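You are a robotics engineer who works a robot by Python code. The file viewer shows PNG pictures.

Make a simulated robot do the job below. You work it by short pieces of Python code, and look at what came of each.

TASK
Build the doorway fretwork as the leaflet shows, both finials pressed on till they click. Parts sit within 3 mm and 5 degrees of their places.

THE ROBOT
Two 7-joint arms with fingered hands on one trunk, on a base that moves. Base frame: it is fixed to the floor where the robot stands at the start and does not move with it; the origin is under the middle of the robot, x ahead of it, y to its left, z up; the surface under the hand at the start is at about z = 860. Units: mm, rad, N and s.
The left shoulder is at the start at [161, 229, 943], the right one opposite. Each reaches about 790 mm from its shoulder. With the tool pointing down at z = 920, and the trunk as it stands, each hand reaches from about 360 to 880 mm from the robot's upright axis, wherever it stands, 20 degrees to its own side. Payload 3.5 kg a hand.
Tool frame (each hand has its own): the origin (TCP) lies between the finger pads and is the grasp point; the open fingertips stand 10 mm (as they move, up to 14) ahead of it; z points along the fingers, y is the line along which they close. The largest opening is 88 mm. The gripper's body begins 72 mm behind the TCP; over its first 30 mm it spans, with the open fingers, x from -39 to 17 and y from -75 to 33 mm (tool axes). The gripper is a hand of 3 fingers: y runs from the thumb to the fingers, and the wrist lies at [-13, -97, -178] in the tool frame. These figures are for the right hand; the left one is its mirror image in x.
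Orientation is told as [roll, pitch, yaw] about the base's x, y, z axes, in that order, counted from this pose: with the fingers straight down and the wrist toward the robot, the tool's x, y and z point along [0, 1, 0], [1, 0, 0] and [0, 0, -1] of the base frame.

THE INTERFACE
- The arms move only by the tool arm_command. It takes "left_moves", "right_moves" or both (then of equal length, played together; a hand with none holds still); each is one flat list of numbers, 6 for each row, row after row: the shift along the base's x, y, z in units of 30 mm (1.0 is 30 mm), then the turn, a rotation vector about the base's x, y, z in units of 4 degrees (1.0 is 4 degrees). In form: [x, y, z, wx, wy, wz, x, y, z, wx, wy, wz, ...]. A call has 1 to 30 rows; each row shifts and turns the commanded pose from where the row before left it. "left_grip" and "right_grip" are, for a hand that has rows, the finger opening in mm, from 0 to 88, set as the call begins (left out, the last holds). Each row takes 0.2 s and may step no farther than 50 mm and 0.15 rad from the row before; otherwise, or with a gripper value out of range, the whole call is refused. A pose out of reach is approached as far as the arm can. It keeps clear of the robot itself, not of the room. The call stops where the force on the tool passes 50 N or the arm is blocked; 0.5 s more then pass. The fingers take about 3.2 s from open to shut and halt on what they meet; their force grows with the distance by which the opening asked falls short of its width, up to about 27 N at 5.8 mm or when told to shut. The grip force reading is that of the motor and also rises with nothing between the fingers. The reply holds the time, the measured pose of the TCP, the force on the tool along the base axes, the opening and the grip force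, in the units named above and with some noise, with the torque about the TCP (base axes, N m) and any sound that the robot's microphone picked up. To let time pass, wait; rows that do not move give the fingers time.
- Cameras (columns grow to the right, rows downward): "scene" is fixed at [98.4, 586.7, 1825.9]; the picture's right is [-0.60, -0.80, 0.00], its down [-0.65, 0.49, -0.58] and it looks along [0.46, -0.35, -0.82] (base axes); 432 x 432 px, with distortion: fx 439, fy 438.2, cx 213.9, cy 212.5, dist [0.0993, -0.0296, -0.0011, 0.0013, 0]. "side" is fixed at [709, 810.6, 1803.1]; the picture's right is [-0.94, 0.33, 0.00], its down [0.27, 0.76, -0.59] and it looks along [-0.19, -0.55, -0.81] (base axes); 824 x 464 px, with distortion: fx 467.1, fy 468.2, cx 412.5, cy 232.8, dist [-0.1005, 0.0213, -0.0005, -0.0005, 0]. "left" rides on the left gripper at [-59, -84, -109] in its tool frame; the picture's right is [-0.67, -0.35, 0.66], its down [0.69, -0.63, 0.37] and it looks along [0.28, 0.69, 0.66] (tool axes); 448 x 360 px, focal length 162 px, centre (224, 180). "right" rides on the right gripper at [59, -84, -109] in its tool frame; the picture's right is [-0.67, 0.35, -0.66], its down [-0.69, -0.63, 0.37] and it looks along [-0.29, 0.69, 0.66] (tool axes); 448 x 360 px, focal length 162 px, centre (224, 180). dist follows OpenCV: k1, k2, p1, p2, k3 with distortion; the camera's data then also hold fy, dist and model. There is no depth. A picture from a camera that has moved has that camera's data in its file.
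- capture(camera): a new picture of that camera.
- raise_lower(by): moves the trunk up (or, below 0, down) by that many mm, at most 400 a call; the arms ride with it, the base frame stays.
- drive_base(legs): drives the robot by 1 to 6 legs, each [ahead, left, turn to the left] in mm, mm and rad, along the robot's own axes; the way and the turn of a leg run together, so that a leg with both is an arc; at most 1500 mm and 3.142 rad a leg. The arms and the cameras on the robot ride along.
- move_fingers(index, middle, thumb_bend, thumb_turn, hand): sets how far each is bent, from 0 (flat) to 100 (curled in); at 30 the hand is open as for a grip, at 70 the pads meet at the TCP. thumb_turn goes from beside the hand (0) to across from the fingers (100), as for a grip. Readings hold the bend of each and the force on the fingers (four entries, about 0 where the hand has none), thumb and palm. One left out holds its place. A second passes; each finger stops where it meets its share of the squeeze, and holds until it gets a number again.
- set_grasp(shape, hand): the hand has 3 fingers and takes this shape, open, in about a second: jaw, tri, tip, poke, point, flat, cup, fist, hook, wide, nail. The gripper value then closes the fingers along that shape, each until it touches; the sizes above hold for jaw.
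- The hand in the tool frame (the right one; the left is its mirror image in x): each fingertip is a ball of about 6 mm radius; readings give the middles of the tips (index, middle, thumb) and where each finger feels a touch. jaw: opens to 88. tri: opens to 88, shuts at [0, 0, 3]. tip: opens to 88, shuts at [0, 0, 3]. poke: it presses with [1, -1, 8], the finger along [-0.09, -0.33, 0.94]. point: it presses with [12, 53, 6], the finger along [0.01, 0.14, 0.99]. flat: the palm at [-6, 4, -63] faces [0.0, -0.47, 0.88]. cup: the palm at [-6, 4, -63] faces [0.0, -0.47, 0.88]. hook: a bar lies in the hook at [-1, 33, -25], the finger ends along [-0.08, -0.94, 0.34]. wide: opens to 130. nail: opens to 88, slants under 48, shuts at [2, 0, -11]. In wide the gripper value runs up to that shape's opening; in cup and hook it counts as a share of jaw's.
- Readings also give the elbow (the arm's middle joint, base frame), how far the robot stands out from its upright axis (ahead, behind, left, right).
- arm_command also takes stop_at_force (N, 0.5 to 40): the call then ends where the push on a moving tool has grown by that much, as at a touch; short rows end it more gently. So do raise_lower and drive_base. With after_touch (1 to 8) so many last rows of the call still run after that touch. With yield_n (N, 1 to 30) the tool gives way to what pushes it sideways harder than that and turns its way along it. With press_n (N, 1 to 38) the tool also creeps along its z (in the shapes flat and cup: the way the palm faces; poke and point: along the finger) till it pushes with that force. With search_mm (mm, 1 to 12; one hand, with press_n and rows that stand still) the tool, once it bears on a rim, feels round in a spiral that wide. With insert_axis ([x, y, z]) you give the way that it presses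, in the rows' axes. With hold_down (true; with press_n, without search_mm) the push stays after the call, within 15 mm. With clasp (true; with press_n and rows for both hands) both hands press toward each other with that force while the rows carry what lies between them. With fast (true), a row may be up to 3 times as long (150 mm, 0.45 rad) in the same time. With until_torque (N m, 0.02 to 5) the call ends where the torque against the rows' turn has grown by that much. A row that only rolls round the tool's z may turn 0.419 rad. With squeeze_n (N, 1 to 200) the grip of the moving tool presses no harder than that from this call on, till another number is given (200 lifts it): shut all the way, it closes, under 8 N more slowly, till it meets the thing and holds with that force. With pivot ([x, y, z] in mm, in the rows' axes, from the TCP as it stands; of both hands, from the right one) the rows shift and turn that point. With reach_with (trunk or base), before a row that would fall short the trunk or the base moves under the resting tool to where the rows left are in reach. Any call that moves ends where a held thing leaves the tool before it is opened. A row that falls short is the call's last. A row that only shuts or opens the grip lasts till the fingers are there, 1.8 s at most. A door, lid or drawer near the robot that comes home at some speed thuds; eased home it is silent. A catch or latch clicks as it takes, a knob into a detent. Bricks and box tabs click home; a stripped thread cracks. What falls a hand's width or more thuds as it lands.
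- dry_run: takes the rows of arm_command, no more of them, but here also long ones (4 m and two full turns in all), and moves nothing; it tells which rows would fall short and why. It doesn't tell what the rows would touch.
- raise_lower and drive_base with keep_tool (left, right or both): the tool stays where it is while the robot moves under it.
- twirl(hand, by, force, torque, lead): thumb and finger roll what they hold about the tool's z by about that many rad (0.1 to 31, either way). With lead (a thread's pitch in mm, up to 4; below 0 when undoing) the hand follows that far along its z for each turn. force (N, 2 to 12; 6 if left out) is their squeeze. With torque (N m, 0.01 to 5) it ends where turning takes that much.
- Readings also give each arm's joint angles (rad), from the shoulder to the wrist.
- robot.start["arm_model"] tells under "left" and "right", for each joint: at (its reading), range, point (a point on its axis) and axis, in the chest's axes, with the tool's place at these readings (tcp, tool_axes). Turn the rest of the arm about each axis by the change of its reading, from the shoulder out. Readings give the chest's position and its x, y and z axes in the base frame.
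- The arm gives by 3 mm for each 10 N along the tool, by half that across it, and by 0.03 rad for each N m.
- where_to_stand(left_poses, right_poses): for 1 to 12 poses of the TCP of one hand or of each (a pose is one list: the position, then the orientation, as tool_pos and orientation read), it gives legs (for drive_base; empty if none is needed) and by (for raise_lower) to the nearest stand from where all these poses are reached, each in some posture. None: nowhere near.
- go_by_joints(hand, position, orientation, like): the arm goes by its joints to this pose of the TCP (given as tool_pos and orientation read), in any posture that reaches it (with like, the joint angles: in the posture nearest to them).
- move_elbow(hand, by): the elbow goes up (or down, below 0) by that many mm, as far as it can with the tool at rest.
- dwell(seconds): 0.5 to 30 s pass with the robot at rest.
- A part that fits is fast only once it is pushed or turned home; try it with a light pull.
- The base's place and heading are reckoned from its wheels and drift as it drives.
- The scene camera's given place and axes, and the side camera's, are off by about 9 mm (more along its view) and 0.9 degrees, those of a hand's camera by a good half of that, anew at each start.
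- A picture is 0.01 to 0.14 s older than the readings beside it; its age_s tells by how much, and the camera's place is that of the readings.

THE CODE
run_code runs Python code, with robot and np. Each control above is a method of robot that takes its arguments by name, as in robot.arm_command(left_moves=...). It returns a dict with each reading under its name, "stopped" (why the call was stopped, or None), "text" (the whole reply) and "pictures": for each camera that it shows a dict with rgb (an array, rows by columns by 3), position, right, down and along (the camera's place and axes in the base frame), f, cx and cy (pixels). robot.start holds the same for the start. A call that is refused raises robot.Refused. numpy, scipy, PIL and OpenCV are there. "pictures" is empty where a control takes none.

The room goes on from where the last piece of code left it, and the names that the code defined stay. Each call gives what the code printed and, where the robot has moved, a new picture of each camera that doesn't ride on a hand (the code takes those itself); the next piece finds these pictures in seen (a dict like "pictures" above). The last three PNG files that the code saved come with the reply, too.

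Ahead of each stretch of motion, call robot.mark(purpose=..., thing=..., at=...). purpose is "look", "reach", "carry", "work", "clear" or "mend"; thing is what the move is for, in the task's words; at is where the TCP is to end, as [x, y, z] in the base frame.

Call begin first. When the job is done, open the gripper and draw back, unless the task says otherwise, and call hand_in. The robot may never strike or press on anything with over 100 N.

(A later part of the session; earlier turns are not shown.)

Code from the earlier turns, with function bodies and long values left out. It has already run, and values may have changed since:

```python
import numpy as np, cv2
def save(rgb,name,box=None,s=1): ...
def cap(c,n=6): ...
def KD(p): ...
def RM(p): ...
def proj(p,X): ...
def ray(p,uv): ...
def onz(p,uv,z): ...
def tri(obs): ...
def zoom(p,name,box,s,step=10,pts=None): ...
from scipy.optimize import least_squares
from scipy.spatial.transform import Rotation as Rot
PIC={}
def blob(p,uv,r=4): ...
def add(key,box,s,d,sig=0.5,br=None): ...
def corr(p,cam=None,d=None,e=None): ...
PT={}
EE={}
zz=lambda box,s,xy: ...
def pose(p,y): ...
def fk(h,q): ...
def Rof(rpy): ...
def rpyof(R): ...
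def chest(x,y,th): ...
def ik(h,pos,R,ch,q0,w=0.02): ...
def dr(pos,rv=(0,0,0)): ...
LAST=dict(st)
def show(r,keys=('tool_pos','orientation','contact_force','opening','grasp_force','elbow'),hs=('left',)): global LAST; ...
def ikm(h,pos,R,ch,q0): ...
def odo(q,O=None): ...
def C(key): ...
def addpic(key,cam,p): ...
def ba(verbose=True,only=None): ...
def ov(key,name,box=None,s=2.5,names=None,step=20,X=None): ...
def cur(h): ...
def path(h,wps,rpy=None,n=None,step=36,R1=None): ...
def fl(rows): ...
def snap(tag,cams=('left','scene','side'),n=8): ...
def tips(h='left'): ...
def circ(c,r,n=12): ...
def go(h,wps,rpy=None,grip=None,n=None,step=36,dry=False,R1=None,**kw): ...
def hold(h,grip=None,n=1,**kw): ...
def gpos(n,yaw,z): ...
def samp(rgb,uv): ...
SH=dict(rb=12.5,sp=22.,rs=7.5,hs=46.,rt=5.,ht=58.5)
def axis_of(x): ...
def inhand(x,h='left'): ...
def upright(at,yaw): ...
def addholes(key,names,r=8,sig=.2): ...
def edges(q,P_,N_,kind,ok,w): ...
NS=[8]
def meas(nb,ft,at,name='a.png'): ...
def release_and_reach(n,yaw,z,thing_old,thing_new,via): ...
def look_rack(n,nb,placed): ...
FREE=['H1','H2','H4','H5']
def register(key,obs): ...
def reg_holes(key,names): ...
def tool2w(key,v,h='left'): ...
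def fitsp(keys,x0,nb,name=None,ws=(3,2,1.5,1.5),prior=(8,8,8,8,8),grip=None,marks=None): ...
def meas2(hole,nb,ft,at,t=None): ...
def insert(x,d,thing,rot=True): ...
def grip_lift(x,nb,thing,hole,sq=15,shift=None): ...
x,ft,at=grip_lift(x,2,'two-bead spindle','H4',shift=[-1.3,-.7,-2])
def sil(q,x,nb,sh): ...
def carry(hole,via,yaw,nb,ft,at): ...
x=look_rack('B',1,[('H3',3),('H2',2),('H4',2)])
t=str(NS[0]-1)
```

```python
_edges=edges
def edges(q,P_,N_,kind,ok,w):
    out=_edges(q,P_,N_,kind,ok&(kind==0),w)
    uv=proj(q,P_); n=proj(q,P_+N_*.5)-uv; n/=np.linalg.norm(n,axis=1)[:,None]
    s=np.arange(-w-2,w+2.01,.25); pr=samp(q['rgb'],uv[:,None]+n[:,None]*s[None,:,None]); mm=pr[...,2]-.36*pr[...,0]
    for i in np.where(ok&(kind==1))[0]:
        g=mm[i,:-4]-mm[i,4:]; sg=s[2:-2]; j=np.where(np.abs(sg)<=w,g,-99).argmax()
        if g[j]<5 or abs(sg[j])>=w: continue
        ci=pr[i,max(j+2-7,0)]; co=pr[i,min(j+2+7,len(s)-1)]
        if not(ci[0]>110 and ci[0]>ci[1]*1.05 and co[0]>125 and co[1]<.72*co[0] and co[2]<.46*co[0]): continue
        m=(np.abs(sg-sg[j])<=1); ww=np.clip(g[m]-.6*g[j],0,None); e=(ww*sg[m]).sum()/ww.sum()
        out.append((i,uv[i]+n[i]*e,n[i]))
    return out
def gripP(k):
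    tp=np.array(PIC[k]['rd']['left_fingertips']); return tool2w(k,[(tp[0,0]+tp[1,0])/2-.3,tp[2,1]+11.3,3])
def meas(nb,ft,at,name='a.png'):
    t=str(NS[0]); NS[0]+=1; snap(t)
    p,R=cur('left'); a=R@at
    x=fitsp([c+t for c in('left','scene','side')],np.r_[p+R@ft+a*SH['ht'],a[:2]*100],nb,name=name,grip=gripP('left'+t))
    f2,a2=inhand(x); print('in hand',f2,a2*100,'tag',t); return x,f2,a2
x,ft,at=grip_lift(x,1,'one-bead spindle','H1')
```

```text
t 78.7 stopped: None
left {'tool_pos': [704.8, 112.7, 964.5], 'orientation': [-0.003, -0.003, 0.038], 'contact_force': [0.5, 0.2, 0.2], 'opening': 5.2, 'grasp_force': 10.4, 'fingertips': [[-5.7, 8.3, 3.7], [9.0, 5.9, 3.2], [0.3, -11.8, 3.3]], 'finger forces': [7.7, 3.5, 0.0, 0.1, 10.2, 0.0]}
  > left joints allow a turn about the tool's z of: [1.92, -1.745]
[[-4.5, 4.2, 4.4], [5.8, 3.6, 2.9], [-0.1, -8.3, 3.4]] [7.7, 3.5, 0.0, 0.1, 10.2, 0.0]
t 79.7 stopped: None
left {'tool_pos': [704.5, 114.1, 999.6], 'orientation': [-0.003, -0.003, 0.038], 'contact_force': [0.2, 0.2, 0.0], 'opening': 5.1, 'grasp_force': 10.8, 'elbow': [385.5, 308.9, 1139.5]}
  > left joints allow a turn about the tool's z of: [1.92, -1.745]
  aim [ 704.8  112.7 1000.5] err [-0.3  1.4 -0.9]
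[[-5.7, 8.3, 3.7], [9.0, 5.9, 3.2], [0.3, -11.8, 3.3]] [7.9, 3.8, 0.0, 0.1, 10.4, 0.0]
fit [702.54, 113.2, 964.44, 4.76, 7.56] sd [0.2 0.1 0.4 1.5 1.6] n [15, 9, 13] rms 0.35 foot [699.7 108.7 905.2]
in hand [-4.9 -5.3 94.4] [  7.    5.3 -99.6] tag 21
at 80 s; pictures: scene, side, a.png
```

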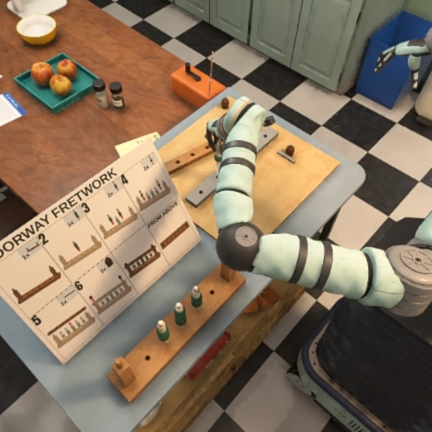

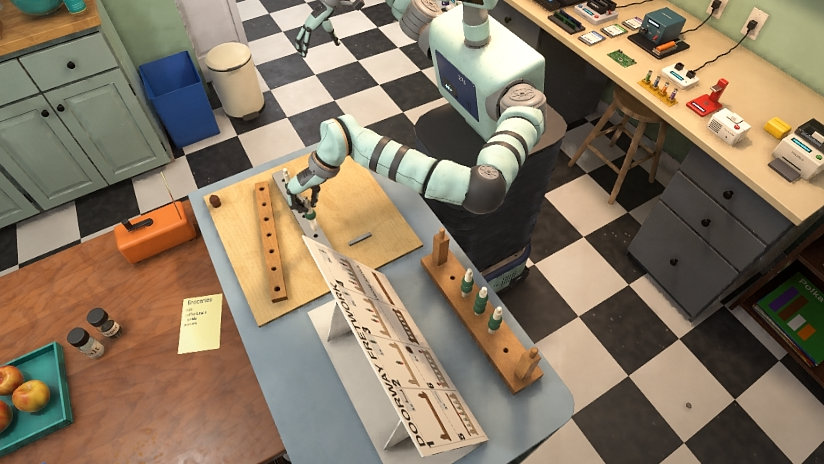

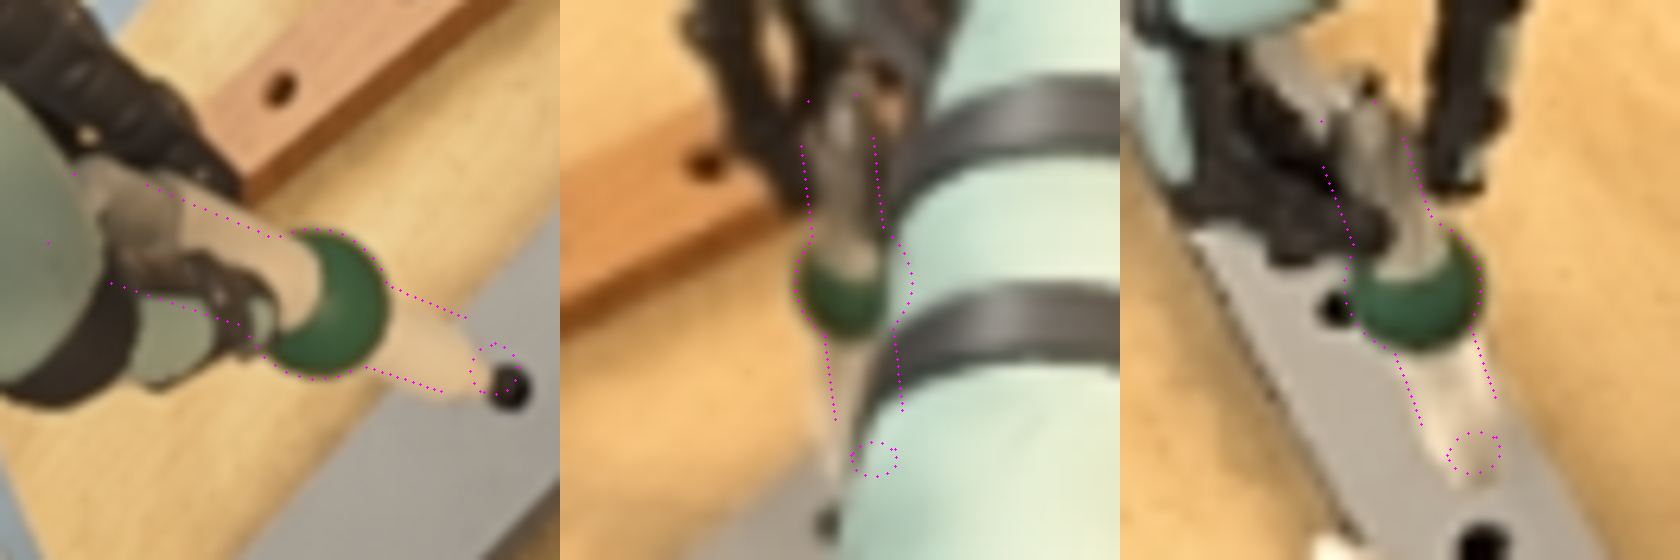

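```python
_edges2=edges
def edges(q,P_,N_,kind,ok,w):
    out=_edges2(q,P_,N_,kind,ok,w); have={a[0] for a in out}
    uv=proj(q,P_); n=proj(q,P_+N_*.5)-uv; n/=np.linalg.norm(n,axis=1)[:,None]
    s=np.arange(-w-2,w+2.01,.25); pr=samp(q['rgb'],uv[:,None]+n[:,None]*s[None,:,None]); mm=pr[...,0]-.7*pr[...,2]
    for i in np.where(ok&(kind==1))[0]:
        if i in have: continue
        g=mm[i,:-4]-mm[i,4:]; sg=s[2:-2]; j=np.where(np.abs(sg)<=w,g,-99).argmax()
        if g[j]<5 or abs(sg[j])>=w: continue
        ci=pr[i,max(j+2-7,0)]; co=pr[i,min(j+2+7,len(s)-1)]
        if not(ci[0]>130 and ci[0]>ci[1]*1.05 and 110<co[0]<200 and co[0]>co[1] and co[2]>.78*co[0]): continue
        m=(np.abs(sg-sg[j])<=1); ww=np.clip(g[m]-.6*g[j],0,None); e=(ww*sg[m]).sum()/ww.sum()
        out.append((i,uv[i]+n[i]*e,n[i]))
    return out
x=fitsp(['left21','scene21','side21'],np.r_[x[:3],1,0],1,name='a.png',ws=(2,1.5,1.5),prior=(8,8,8,3,3))
ft,at=inhand(x); print(ft,at*100)
```

```text
fit [702.58, 113.17, 964.46, 3.25, 0.01] sd [0.2 0.1 0.4 0.8 0.7] n [23, 9, 24] rms 0.38 foot [700.7 113.2 905. ]
[-0.5 -4.2 94.6] [ -0.4   3.5 -99.9]
at 80 s; pictures: a.png
```

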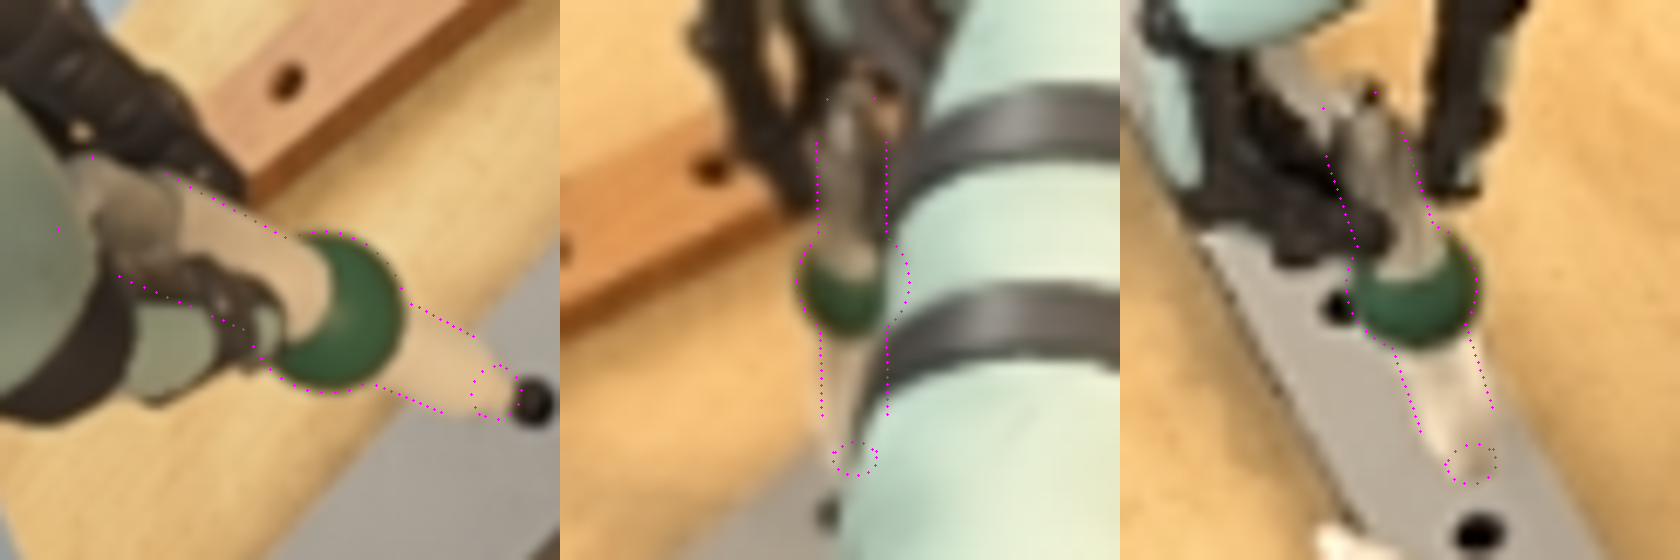

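```python
PLACED={'H3':3,'H2':2,'H4':2}
def reg_holes(key,names):
    EE.pop(key,None); q=C(key); obs=[]
    for n in names:
        uv=proj(q,PT[n])[0]
        if 12<uv[0]<435 and 12<uv[1]<347:
            b=blob(q,uv,8); ring=samp(q['rgb'],b+8*np.c_[np.cos(np.arange(12)*.524),np.sin(np.arange(12)*.524)])
            if np.linalg.norm(b-uv)<3.5 and (ring[:,0]>1.25*ring[:,1]).all(): obs.append((PT[n],b))
    e=np.zeros(6)
    for w in (3,1.5):
        q=odo(corr(PIC[key],e=e)); XS=[];UV=[];NN=[]
        for n,nb in PLACED.items():
            P_,N_,kind,ok=sil(q,np.r_[PT[n][:2],930.3,0,0],nb,SH)
            for i,u,nn in edges(q,P_,N_,kind,ok&(kind==0),w): XS.append(P_[i]);UV.append(u);NN.append(nn)
        def f(e):
            q=odo(corr(PIC[key],e=e))
            return np.concatenate([(proj(q,X)[0]-uv)/.2 for X,uv in obs]+[((proj(q,XS)-UV)*NN).sum(1)/.6,e/np.array([1,1,1,2,2,2])])
        s=least_squares(f,e,loss='soft_l1'); e=s.x
    EE[key]=e; print('reg',e,len(obs),len(XS),'rms %.2f'%(np.sqrt(np.mean(s.fun**2))))
def meas2(hole,nb,ft,at,t=None):
    if t is None: t=str(NS[0]); NS[0]+=1; snap(t)
    k='left'+t; reg_holes(k,[n for n in FREE if n!=hole])
    f0=tool2w(k,ft); a=tool2w(k,ft+at)-f0
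    x=fitsp([c+t for c in('left','scene','side')],np.r_[f0+a*SH['ht'],a[:2]*100],nb,name='a.png',marks=circ(PT[hole],5.4),prior=(8,8,8,4,4))
    print('hole - foot',PT[hole]-(x[:3]-axis_of(x)*SH['ht']),'tag',t); return x
x=carry('H1',[[630,140,1012],[520,280,1025],[482,470,1018]],.25,1,ft,at)
```

```text
t 84.2 stopped: None
left {'tool_pos': [403.9, 531.5, 988.5], 'orientation': [-0.006, -0.032, 0.244], 'contact_force': [0.3, -0.4, -0.2], 'opening': 1.2, 'grasp_force': 10.2, 'elbow': [63.2, 357.4, 1199.4]}
  > left joints allow a turn about the tool's z of: [0.524, -1.92]
  aim [404.2 532.9 987. ] err [-0.3 -1.4  1.5]
[1.454, 2.25, -1.513, 1.63, 2.44, -0.88, -0.148] [[-8.0, 10.2, 5.3], [8.5, -0.9, 0.1], [4.2, -7.3, 2.0]]
reg [-1.4  0.3 -0.8 -0.7 -0.7 -0.6] 0 99 rms 0.36
fit [406.0, 535.46, 954.8, -2.3, 5.94] sd [0.2 0.2 0.4 4.9 3.8] n [16, 0, 11] rms 0.18 foot [407.4 531.9 895.4]
hole - foot [ -3.8  -0.1 -11.2] tag 22
at 84 s; pictures: scene, side, a.png
```

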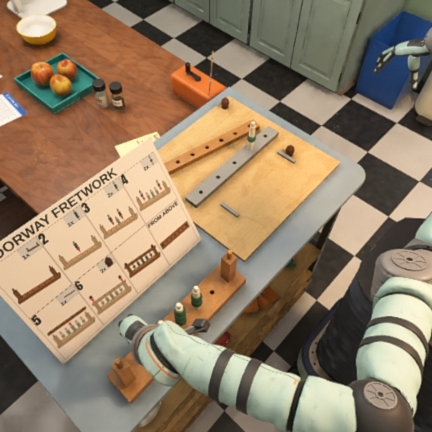

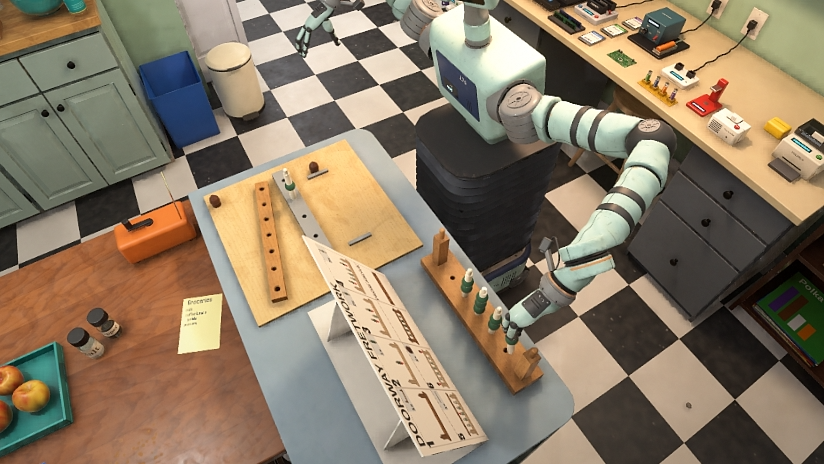

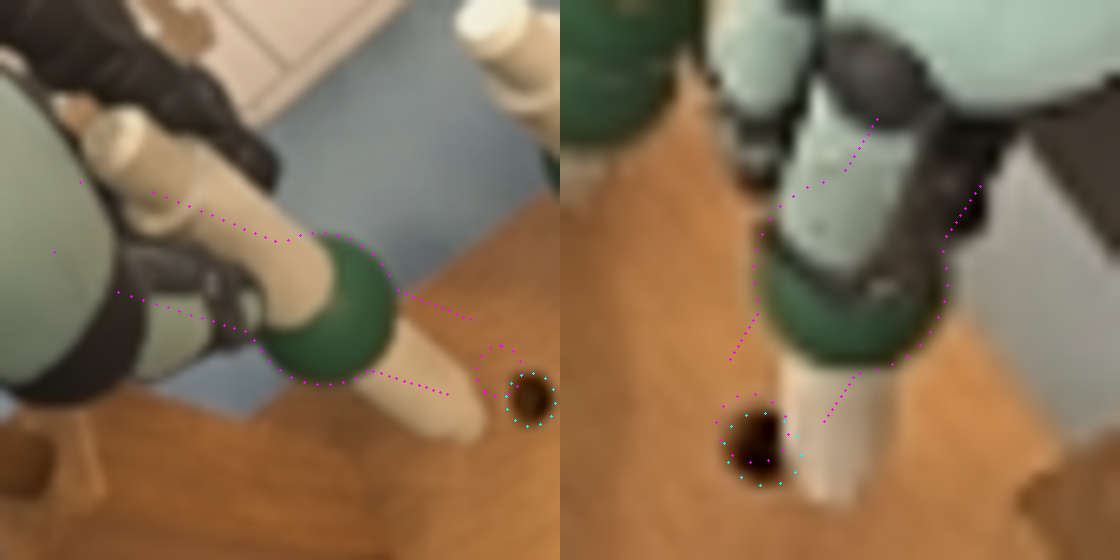

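```python
print(LAST['left_finger forces'],LAST['left_touch'],LAST['left_bend'])
x=fitsp(['left22','scene22','side22'],np.r_[x[:3],8,-20],1,name='a.png',ws=(4,3,2,1.5,1.5),prior=(8,8,8,20,20),marks=circ(PT['H1'],5.4))
ft,at=inhand(x); print(ft,at*100, 'at tips',ft+at*(ft[2]-3)/-at[2])
```

```text
[14.5, 15.6, 0.1, 0.0, 11.0, 0.0] [[-5.8, 8.9, 4.0], [6.3, -0.1, 2.6], [3.6, -2.6, 0.9]] [63.0, 73.0, 68.0, 100.0]
fit [405.9, 535.37, 954.97, 10.06, -10.22] sd [0.2 0.2 0.4 1.6 1.3] n [32, 0, 20] rms 0.37 foot [400.  541.4 896.1]
[11.1 -4.4 92.3] [-12.8  10.4 -98.6] at tips [-0.5  5.   3. ]
at 84 s; pictures: a.png
```

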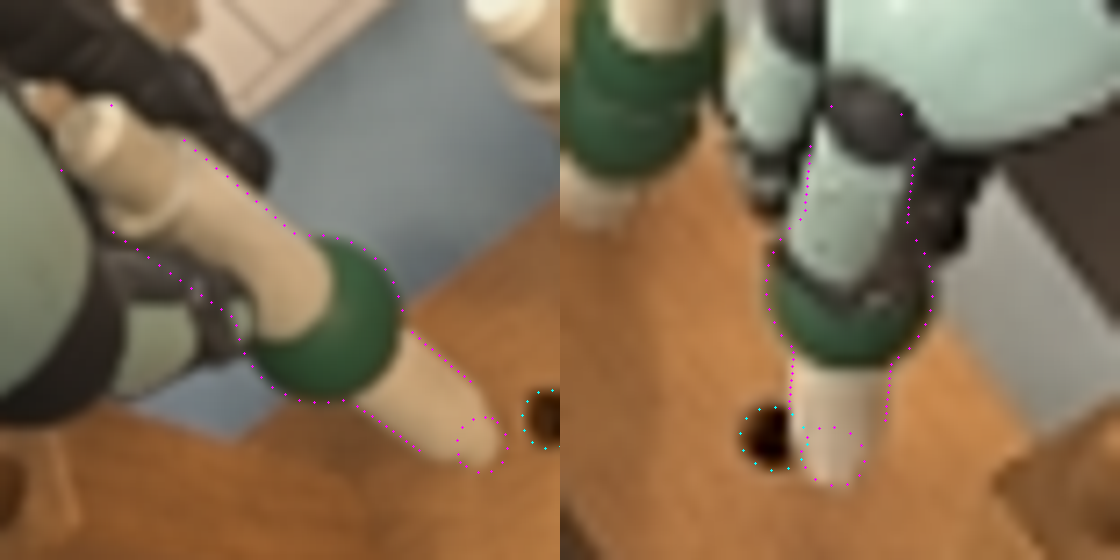

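```python
def align(x,hole,h=4.5,n=3):
    p,R=cur('left'); a=axis_of(x); foot=x[:3]-a*SH['ht']
    Rc=Rot.from_rotvec(np.cross(a,[0,0,1.])).as_matrix()
    r=go('left',[PT[hole]+[0,0,h]+Rc@(p-foot)],R1=Rc@R,n=n); print(r['left_fingertips'],r['left_finger forces'])
ft=ft-[1.2,.3,0]
align(x,'H1',5.5)
x=meas2('H1',1,ft,at)
```

```text
t 85.3 stopped: None
left {'tool_pos': [398.1, 532.2, 981.2], 'orientation': [-0.126, -0.107, 0.254], 'contact_force': [0.5, 0.5, 1.3], 'opening': 1.1, 'grasp_force': 13.4, 'elbow': [54.8, 358.1, 1195.4]}
  > left joints allow a turn about the tool's z of: [0.524, -1.92]
  aim [398.3 531.3 982.7] err [-0.2  0.9 -1.5]
[[-8.0, 10.2, 5.3], [8.5, -0.9, 0.1], [3.2, -6.5, 1.4]] [14.8, 16.2, 0.1, 0.1, 11.8, 0.0]
reg [-1.4  0.4 -0.4 -0.9 -0.9 -0.7] 0 100 rms 0.29
fit [403.5, 531.62, 948.06, 2.01, 2.15] sd [0.2 0.2 0.4 3.  2.2] n [33, 0, 21] rms 0.28 foot [402.3 530.3 888.6]
hole - foot [ 1.3  1.5 -4.3] tag 23
at 85 s; pictures: scene, side, a.png
```

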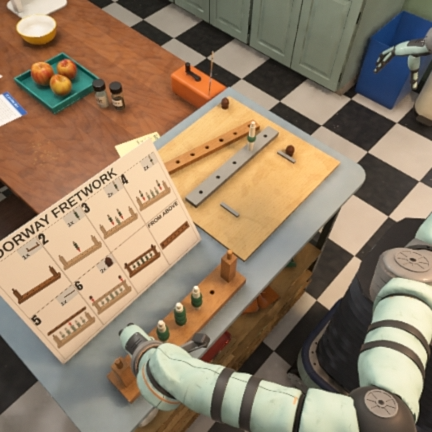

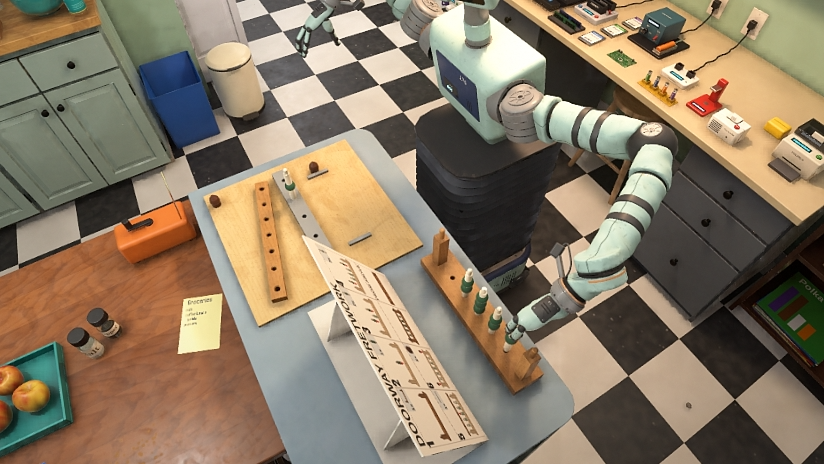

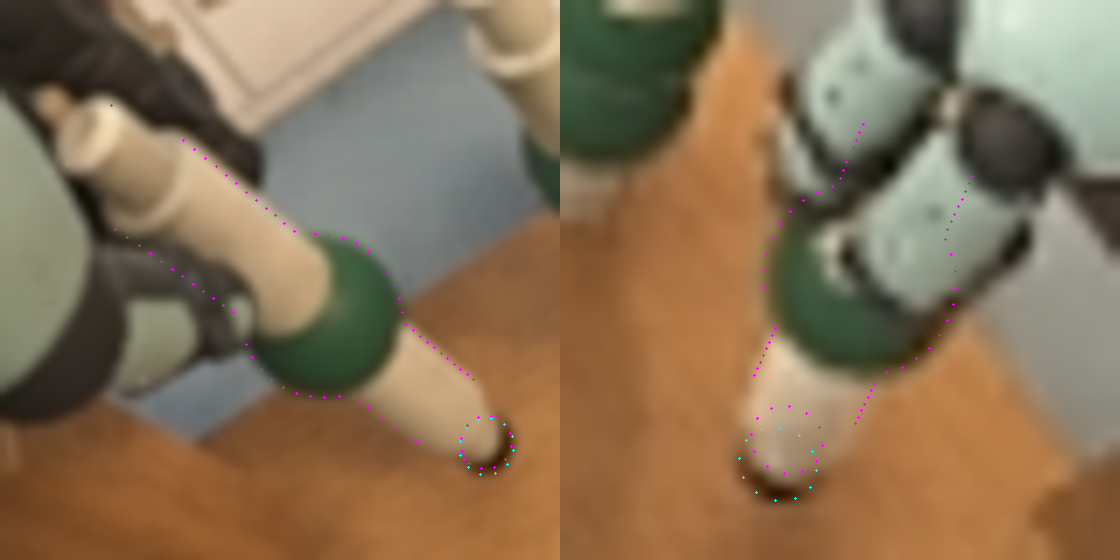

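```python
insert(x,(.2,.2),'one-bead spindle',rot=False)
x=meas2('H1',1,ft,at)
```

```text
t 87.9 stopped: stopped in row 10 (left hand): the force on the tool changed by as much as was asked; the commanded pose now lies on the row's line, as far along as the tool got
left {'tool_pos': [399.7, 532.2, 964.5], 'orientation': [-0.126, -0.105, 0.254], 'contact_force': [0.3, -0.4, 1.2], 'opening': 0.0, 'grasp_force': 14.4, 'elbow': [58.6, 360.7, 1188.4]}
  > left joints allow a turn about the tool's z of: [0.698, -2.618]
  > stopped in row 10 (left hand): the force on the tool changed by as much as was asked; the commanded pose now lies on the row's line, as far along as the tool got
sank 16.700000000000045 expected 18.78720346986097 xy err [ 1.4 -0.2]
reg [-1.2  0.   0.6 -1.  -1.5 -0.4] 0 104 rms 0.33
fit [403.46, 532.66, 930.82, -1.01, 2.01] sd [0.2 0.2 0.4 3.3 2.4] n [29, 0, 18] rms 0.20 foot [404.1 531.5 871.3]
hole - foot [-0.5  0.4 12.9] tag 24
at 88 s; pictures: scene, side, a.png
```

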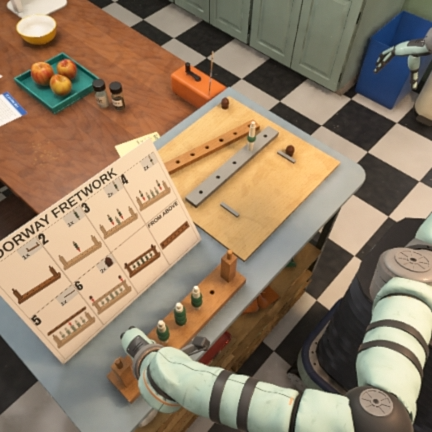

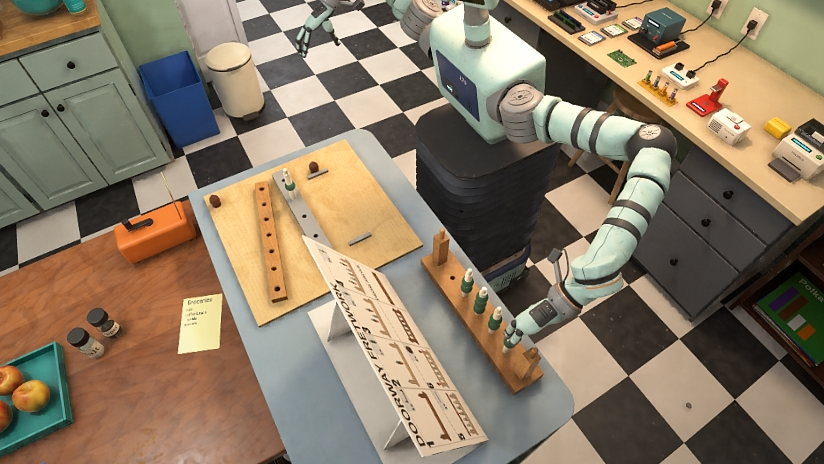

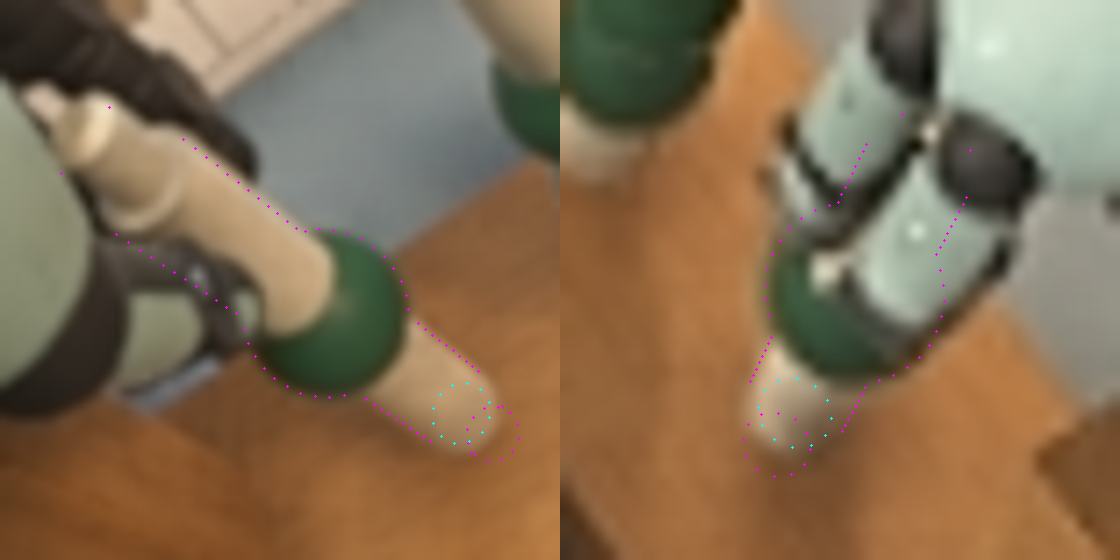

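```python
print(LAST['left_fingertips'],LAST['left_bend'],LAST['left_finger forces'])
robot.mark(purpose='clear',thing='one-bead spindle',at=[400,532,1020])
r=show(robot.move_fingers(index=52,hand='left'),keys=('tool_pos','contact_force','opening','fingertips','finger forces','bend'))
x=meas2('H1',1,ft,at)
```

```text
[[-6.4, 11.8, 5.5], [9.7, -2.6, 0.9], [2.2, -6.9, 2.1]] [61.0, 73.0, 68.0, 100.0] [15.9, 0.0, 0.1, 0.0, 12.4, 0.0]
t 89.2 stopped: None
left {'tool_pos': [398.7, 532.9, 962.4], 'contact_force': [0.6, 0.4, -0.1], 'opening': 21.3, 'fingertips': [[-5.5, 27.3, 4.2], [10.1, -0.2, 1.2], [1.9, -8.7, 2.7]], 'finger forces': [0.1, 0.1, 0.0, 0.0, 0.0, 0.1], 'bend': [51.0, 73.0, 68.0, 100.0]}
reg [-0.6 -0.7 -0.1  0.2 -0.1 -0.5] 0 102 rms 0.25
fit [404.11, 531.87, 930.53, 2.03, 1.17] sd [0.3 0.2 0.5 3.  2. ] n [30, 0, 8] rms 0.25 foot [402.9 531.2 871.1]
hole - foot [ 0.7  0.7 13.2] tag 25
at 89 s; pictures: scene, side, a.png
```

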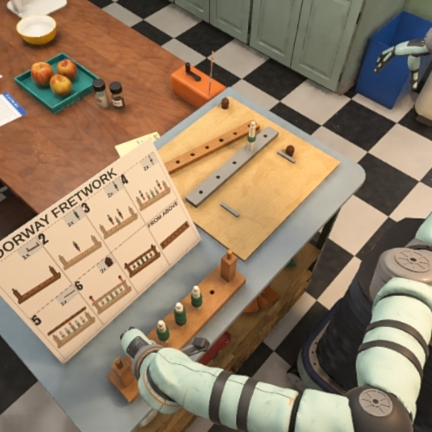

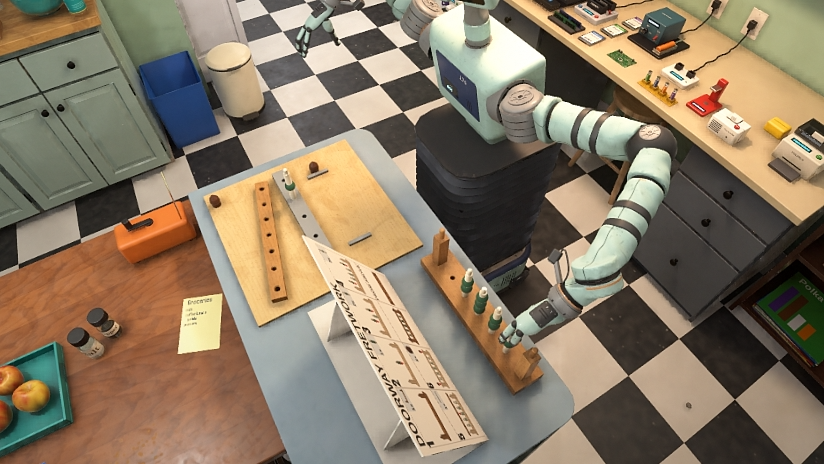

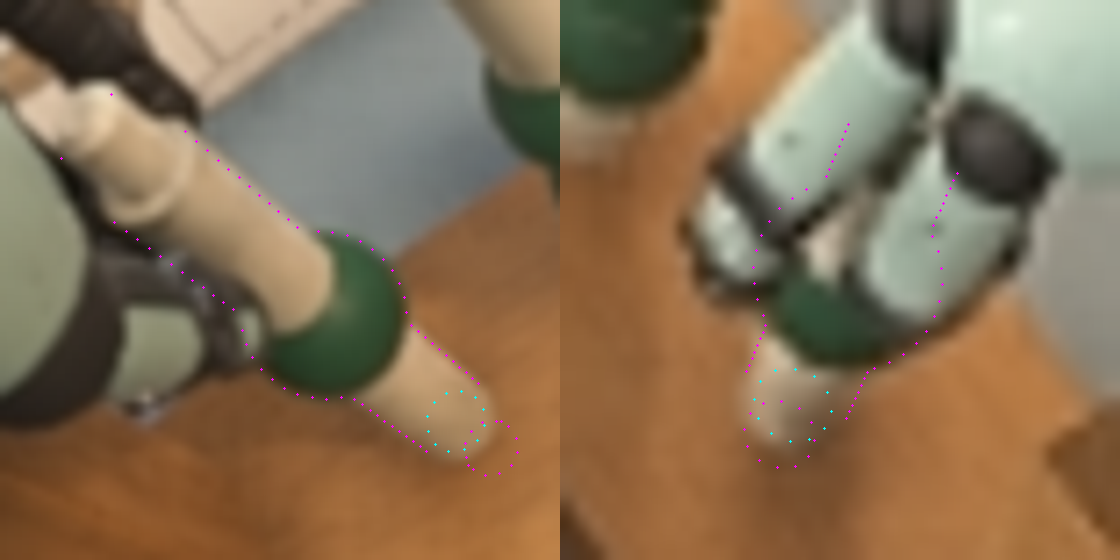

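```python
FREE.remove('H1'); PLACED['H1']=1
release_and_reach('D',-0.08,964,'one-bead spindle','one-bead spindle',[[515,300,1048],[640,90,1045]])
def look_rack1(n,nb):
    t=str(NS[0]); NS[0]+=1; snap(t)
    x=fitsp([c+t for c in('left','scene','side')],np.r_[PT[n][:2],929,0,0],nb,name='a.png',prior=(8,8,8,.1,.1))
    p,R=cur('left'); print('centre at grip height, tool frame',R.T@(x[:3]+axis_of(x)*(p[2]-3-x[2])-p),'tag',t)
    for hname,b in PLACED.items(): fitsp(['scene'+t,'side'+t],np.r_[PT[hname][:2],930,0,0],b,name='b.png',prior=(8,8,8,2,2),ws=(2,1.5)); print('  ',hname,PT[hname])
    for c in ('scene','side'):
        q=C(c+t); print(c,[onz(q,blob(q,proj(q,PT[n])[0],5),PT[n][2])-PT[n] for n in FREE])
    return x
x=look_rack1('D',1)
```

```text
t 90.1 stopped: None
left {'tool_pos': [398.7, 532.9, 962.4], 'orientation': [-0.126, -0.105, 0.254], 'contact_force': [0.5, 0.2, 0.4], 'opening': 30.1, 'grasp_force': 0.1, 'fingertips': [[-5.1, 22.0, 3.0], [10.5, 22.3, 3.0], [-0.2, -23.0, 2.5]], 'finger forces': [0.0, 0.0, 0.0, 0.0, 0.0, 0.0]}
  > left joints allow a turn about the tool's z of: [0.698, -2.618]
t 96.1 stopped: None
left {'tool_pos': [729.1, -22.2, 964.0], 'orientation': [-0.001, -0.002, -0.081], 'contact_force': [0.2, 0.2, -0.1], 'opening': 30.8, 'grasp_force': 0.0, 'elbow': [450.8, 218.4, 1099.1]}
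  > left joints allow a turn about the tool's z of: [1.571, -1.571]
24 aim [729.4 -23.3 964. ] err [-0.3  1.1  0. ]
fit [729.94, -22.64, 929.87, -0.01, 0.03] sd [0.1 0.1 0.4 0.1 0.1] n [31, 8, 30] rms 0.27 foot [729.9 -22.7 870.4]
centre at grip height, tool frame [-0.4  0.9  3. ] tag 26
fit [421.49, 433.3, 930.01, -0.21, -0.61] sd [0.1 0.1 0.6 0.6 0.6] n [29, 38] rms 0.13 foot [421.6 433.7 870.5]
   H3 [421.6 433.3 884.2]
fit [412.45, 482.44, 930.23, -0.89, -0.48] sd [0.1 0.1 0.7 0.7 0.6] n [21, 43] rms 0.26 foot [413.  482.7 870.7]
   H2 [412.6 482.4 884.3]
fit [430.35, 384.08, 930.18, -0.27, -0.61] sd [0.1 0.2 0.6 0.6 0.7] n [23, 39] rms 0.35 foot [430.5 384.4 870.7]
   H4 [430.7 384.  884.3]
fit [403.24, 531.7, 930.58, -0.56, 0.07] sd [0.2 0.1 0.8 0.7 0.4] n [25, 43] rms 0.25 foot [403.6 531.7 871.1]
   H1 [403.6 531.8 884.3]
scene [array([0.2, 0.7, 0. ])]
side [array([0.4, 0.2, 0. ])]
at 96 s; pictures: scene, side, a.png, b.png
```

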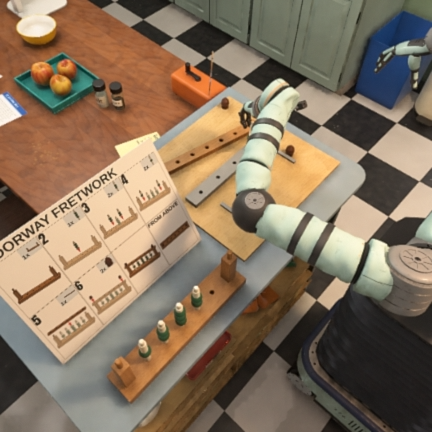

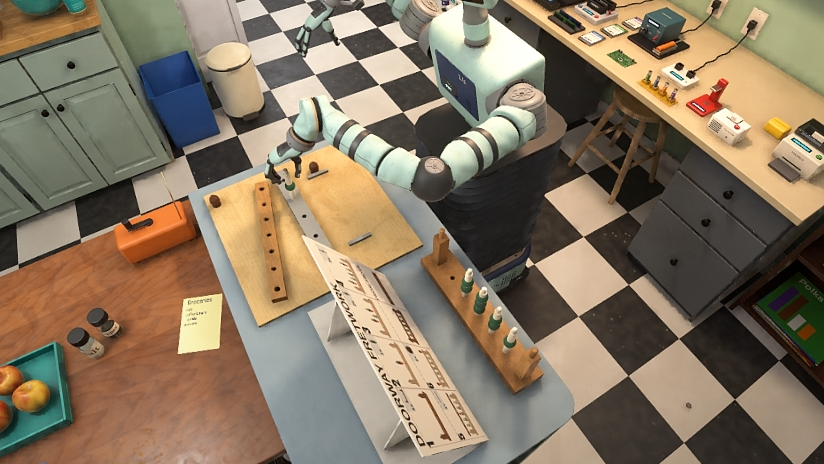

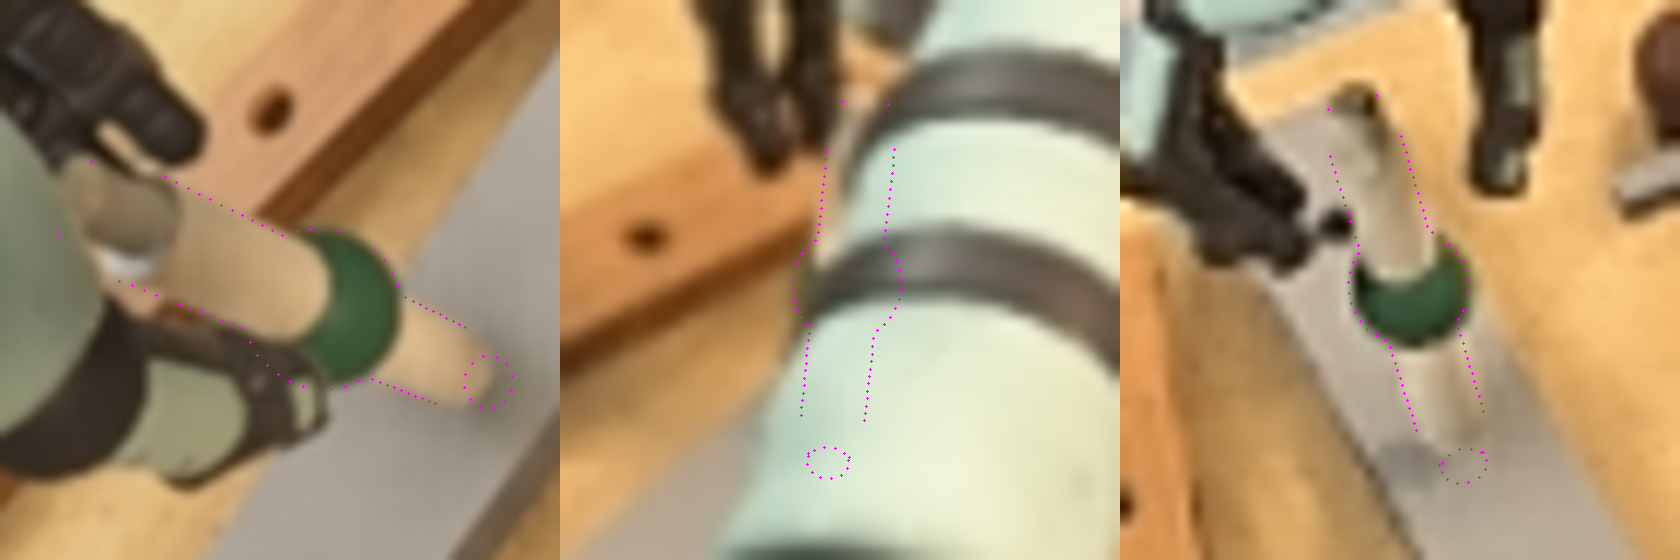

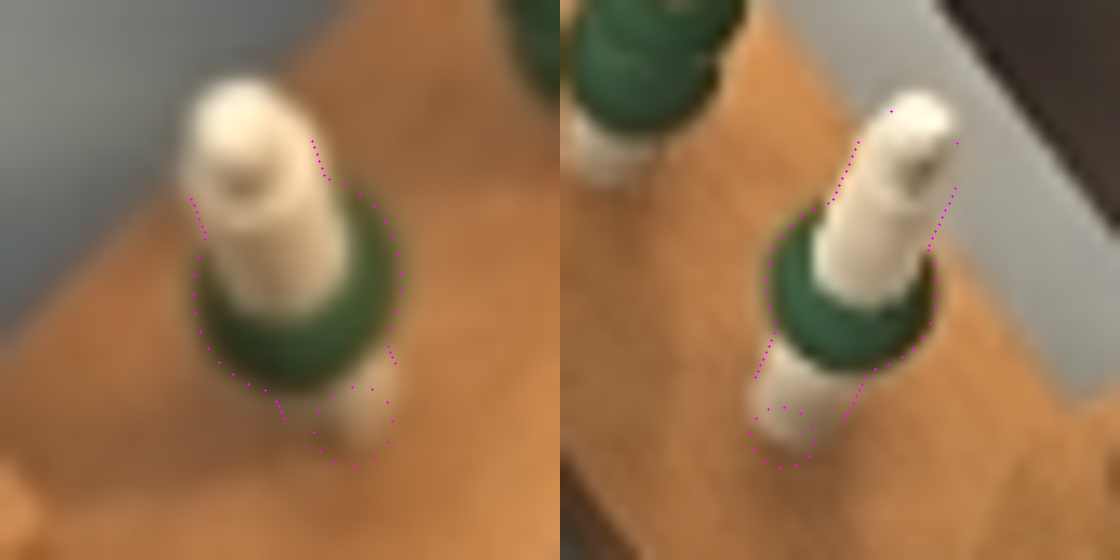

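```python
r=show(robot.arm_command(left_moves=fl(np.array([1.0,-2.3,-1])/30)+[0.]*(3+6*6),left_grip=5,squeeze_n=11),keys=('tool_pos','contact_force','opening','grasp_force','fingertips','finger forces','touch'))
assert r['left_finger forces'][4]>3
ft,at=inhand(np.r_[x[:3],0,0])
robot.mark(purpose='carry',thing='one-bead spindle',at=fl(gpos('H5',0,965)))
p,_=cur('left'); r=go('left',[p+[0,0,36]],n=3); print(r['left_fingertips'],r['left_finger forces'])
def meas(nb,ft,at,name='a.png'):
    t=str(NS[0]); NS[0]+=1; snap(t)
    p,R=cur('left'); a=R@at
    x=fitsp([c+t for c in('left','scene','side')],np.r_[p+R@ft+a*SH['ht'],a[:2]*100],nb,name=name,prior=(8,8,8,3,3))
    f2,a2=inhand(x); print('in hand',f2,a2*100,'tag',t); return x,f2,a2
x,ft,at=meas(1,ft,at)
```

```text
t 97.8 stopped: None
left {'tool_pos': [729.1, -25.3, 962.8], 'contact_force': [-0.8, -0.2, -0.3], 'opening': 9.6, 'grasp_force': 8.2, 'fingertips': [[-4.9, 9.0, 3.2], [8.9, 11.6, 3.5], [0.7, -9.4, 1.4]], 'finger forces': [4.7, 5.1, 0.1, 0.0, 5.6, 0.0], 'touch': [[-1.9, 7.2, 2.7], [7.0, 7.6, 3.0], [0.7, -4.9, 1.5]]}
  > left joints allow a turn about the tool's z of: [1.571, -1.571]
t 98.8 stopped: None
left {'tool_pos': [730.5, -24.5, 999.8], 'orientation': [-0.001, -0.001, -0.081], 'contact_force': [-0.6, -0.2, -0.7], 'opening': 10.0, 'grasp_force': 7.6, 'elbow': [452.2, 213.1, 1119.4]}
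  > left joints allow a turn about the tool's z of: [1.571, -1.571]
  aim [729.1 -25.3 998.8] err [1.4 0.8 1. ]
[[-4.9, 9.0, 3.2], [8.9, 11.6, 3.5], [-1.3, -9.7, 1.4]] [4.9, 5.2, 0.1, 0.0, 5.7, 0.0]
fit [731.4, -21.09, 966.56, 4.86, 0.26] sd [0.2 0.2 0.5 0.9 0.7] n [16, 3, 28] rms 0.31 foot [728.5 -21.2 907.1]
in hand [ 3.2 -2.3 92.7] [  0.6   4.9 -99.9] tag 27
at 99 s; pictures: scene, side, a.png
```

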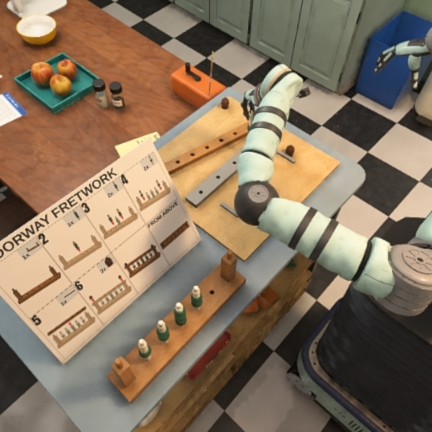

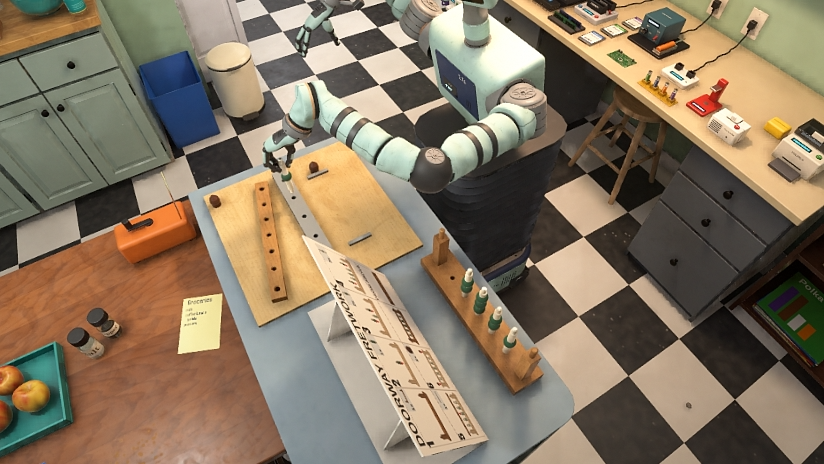

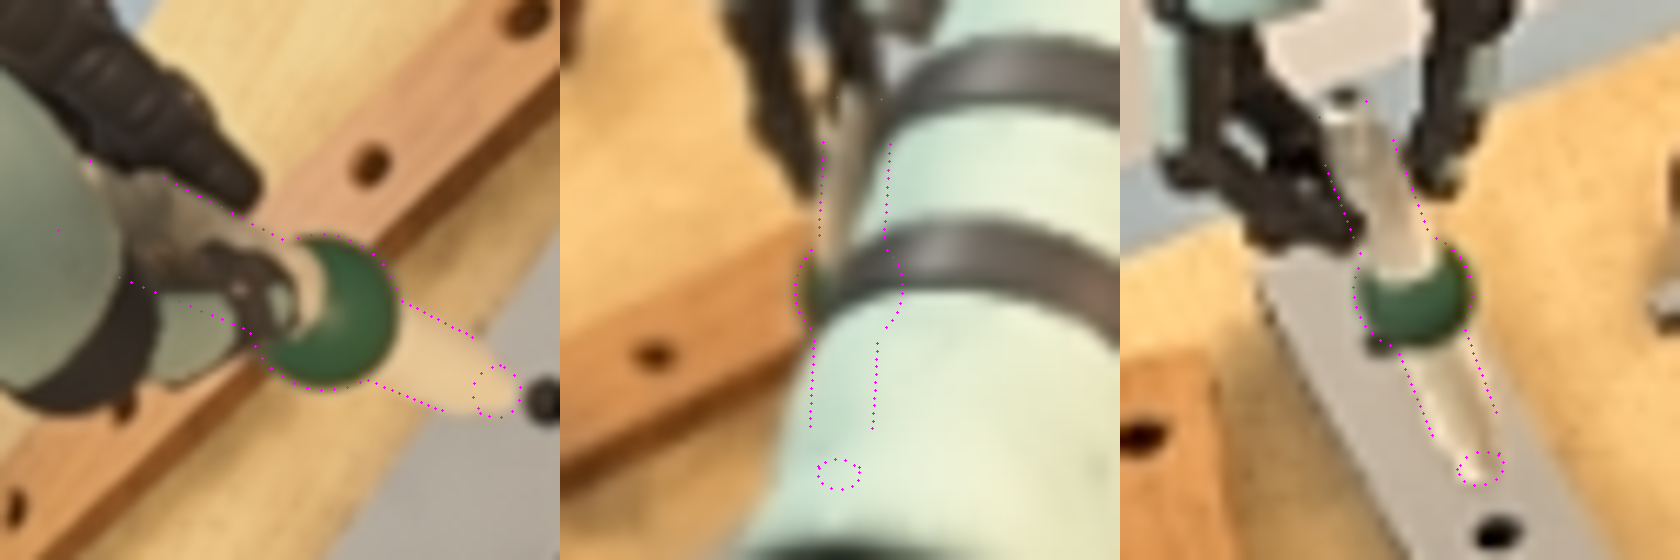

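```python
x=carry('H5',[[605,125,1022],[527,265,1030],[506,328,1020]],.03,1,ft,at)
print(LAST['left_finger forces'])
print(robot.dry_run(left_moves=[0,0,-26/30,0,0,0])['text'])
```

```text
t 102.9 stopped: None
left {'tool_pos': [438.6, 330.1, 985.2], 'orientation': [0.004, -0.047, 0.031], 'contact_force': [0.4, -0.7, 0.0], 'opening': 9.8, 'grasp_force': 11.3, 'elbow': [52.7, 335.4, 1232.6]}
  > left joints allow a turn about the tool's z of: [1.047, -1.222]
  aim [437.5 331.  984.9] err [ 1.1 -0.9  0.3]
[1.251, 2.347, -1.159, 2.283, 2.032, -0.688, 0.38] [[-4.9, 7.9, 3.2], [10.4, 11.4, 3.2], [-0.4, -8.9, 2.4]]
reg [ 0.1 -0.1 -0.4  1.5  0.9  0.3] 0 112 rms 0.37
fit [439.91, 333.93, 952.44, -2.62, 0.9] sd [0.2 0.1 0.3 1.  0.8] n [39, 20, 31] rms 0.41 foot [441.5 333.4 893. ]
hole - foot [-1.8  1.3 -8.7] tag 28
[3.9, 5.5, 0.1, 0.0, 7.7, 0.0]
every row is in reach
left fingertips at the last pose, as now bent (base frame): [[446.0, 325.0, 956.0], [449.0, 340.0, 956.0], [429.0, 330.0, 956.0]]
at 103 s; pictures: scene, side, a.png
```

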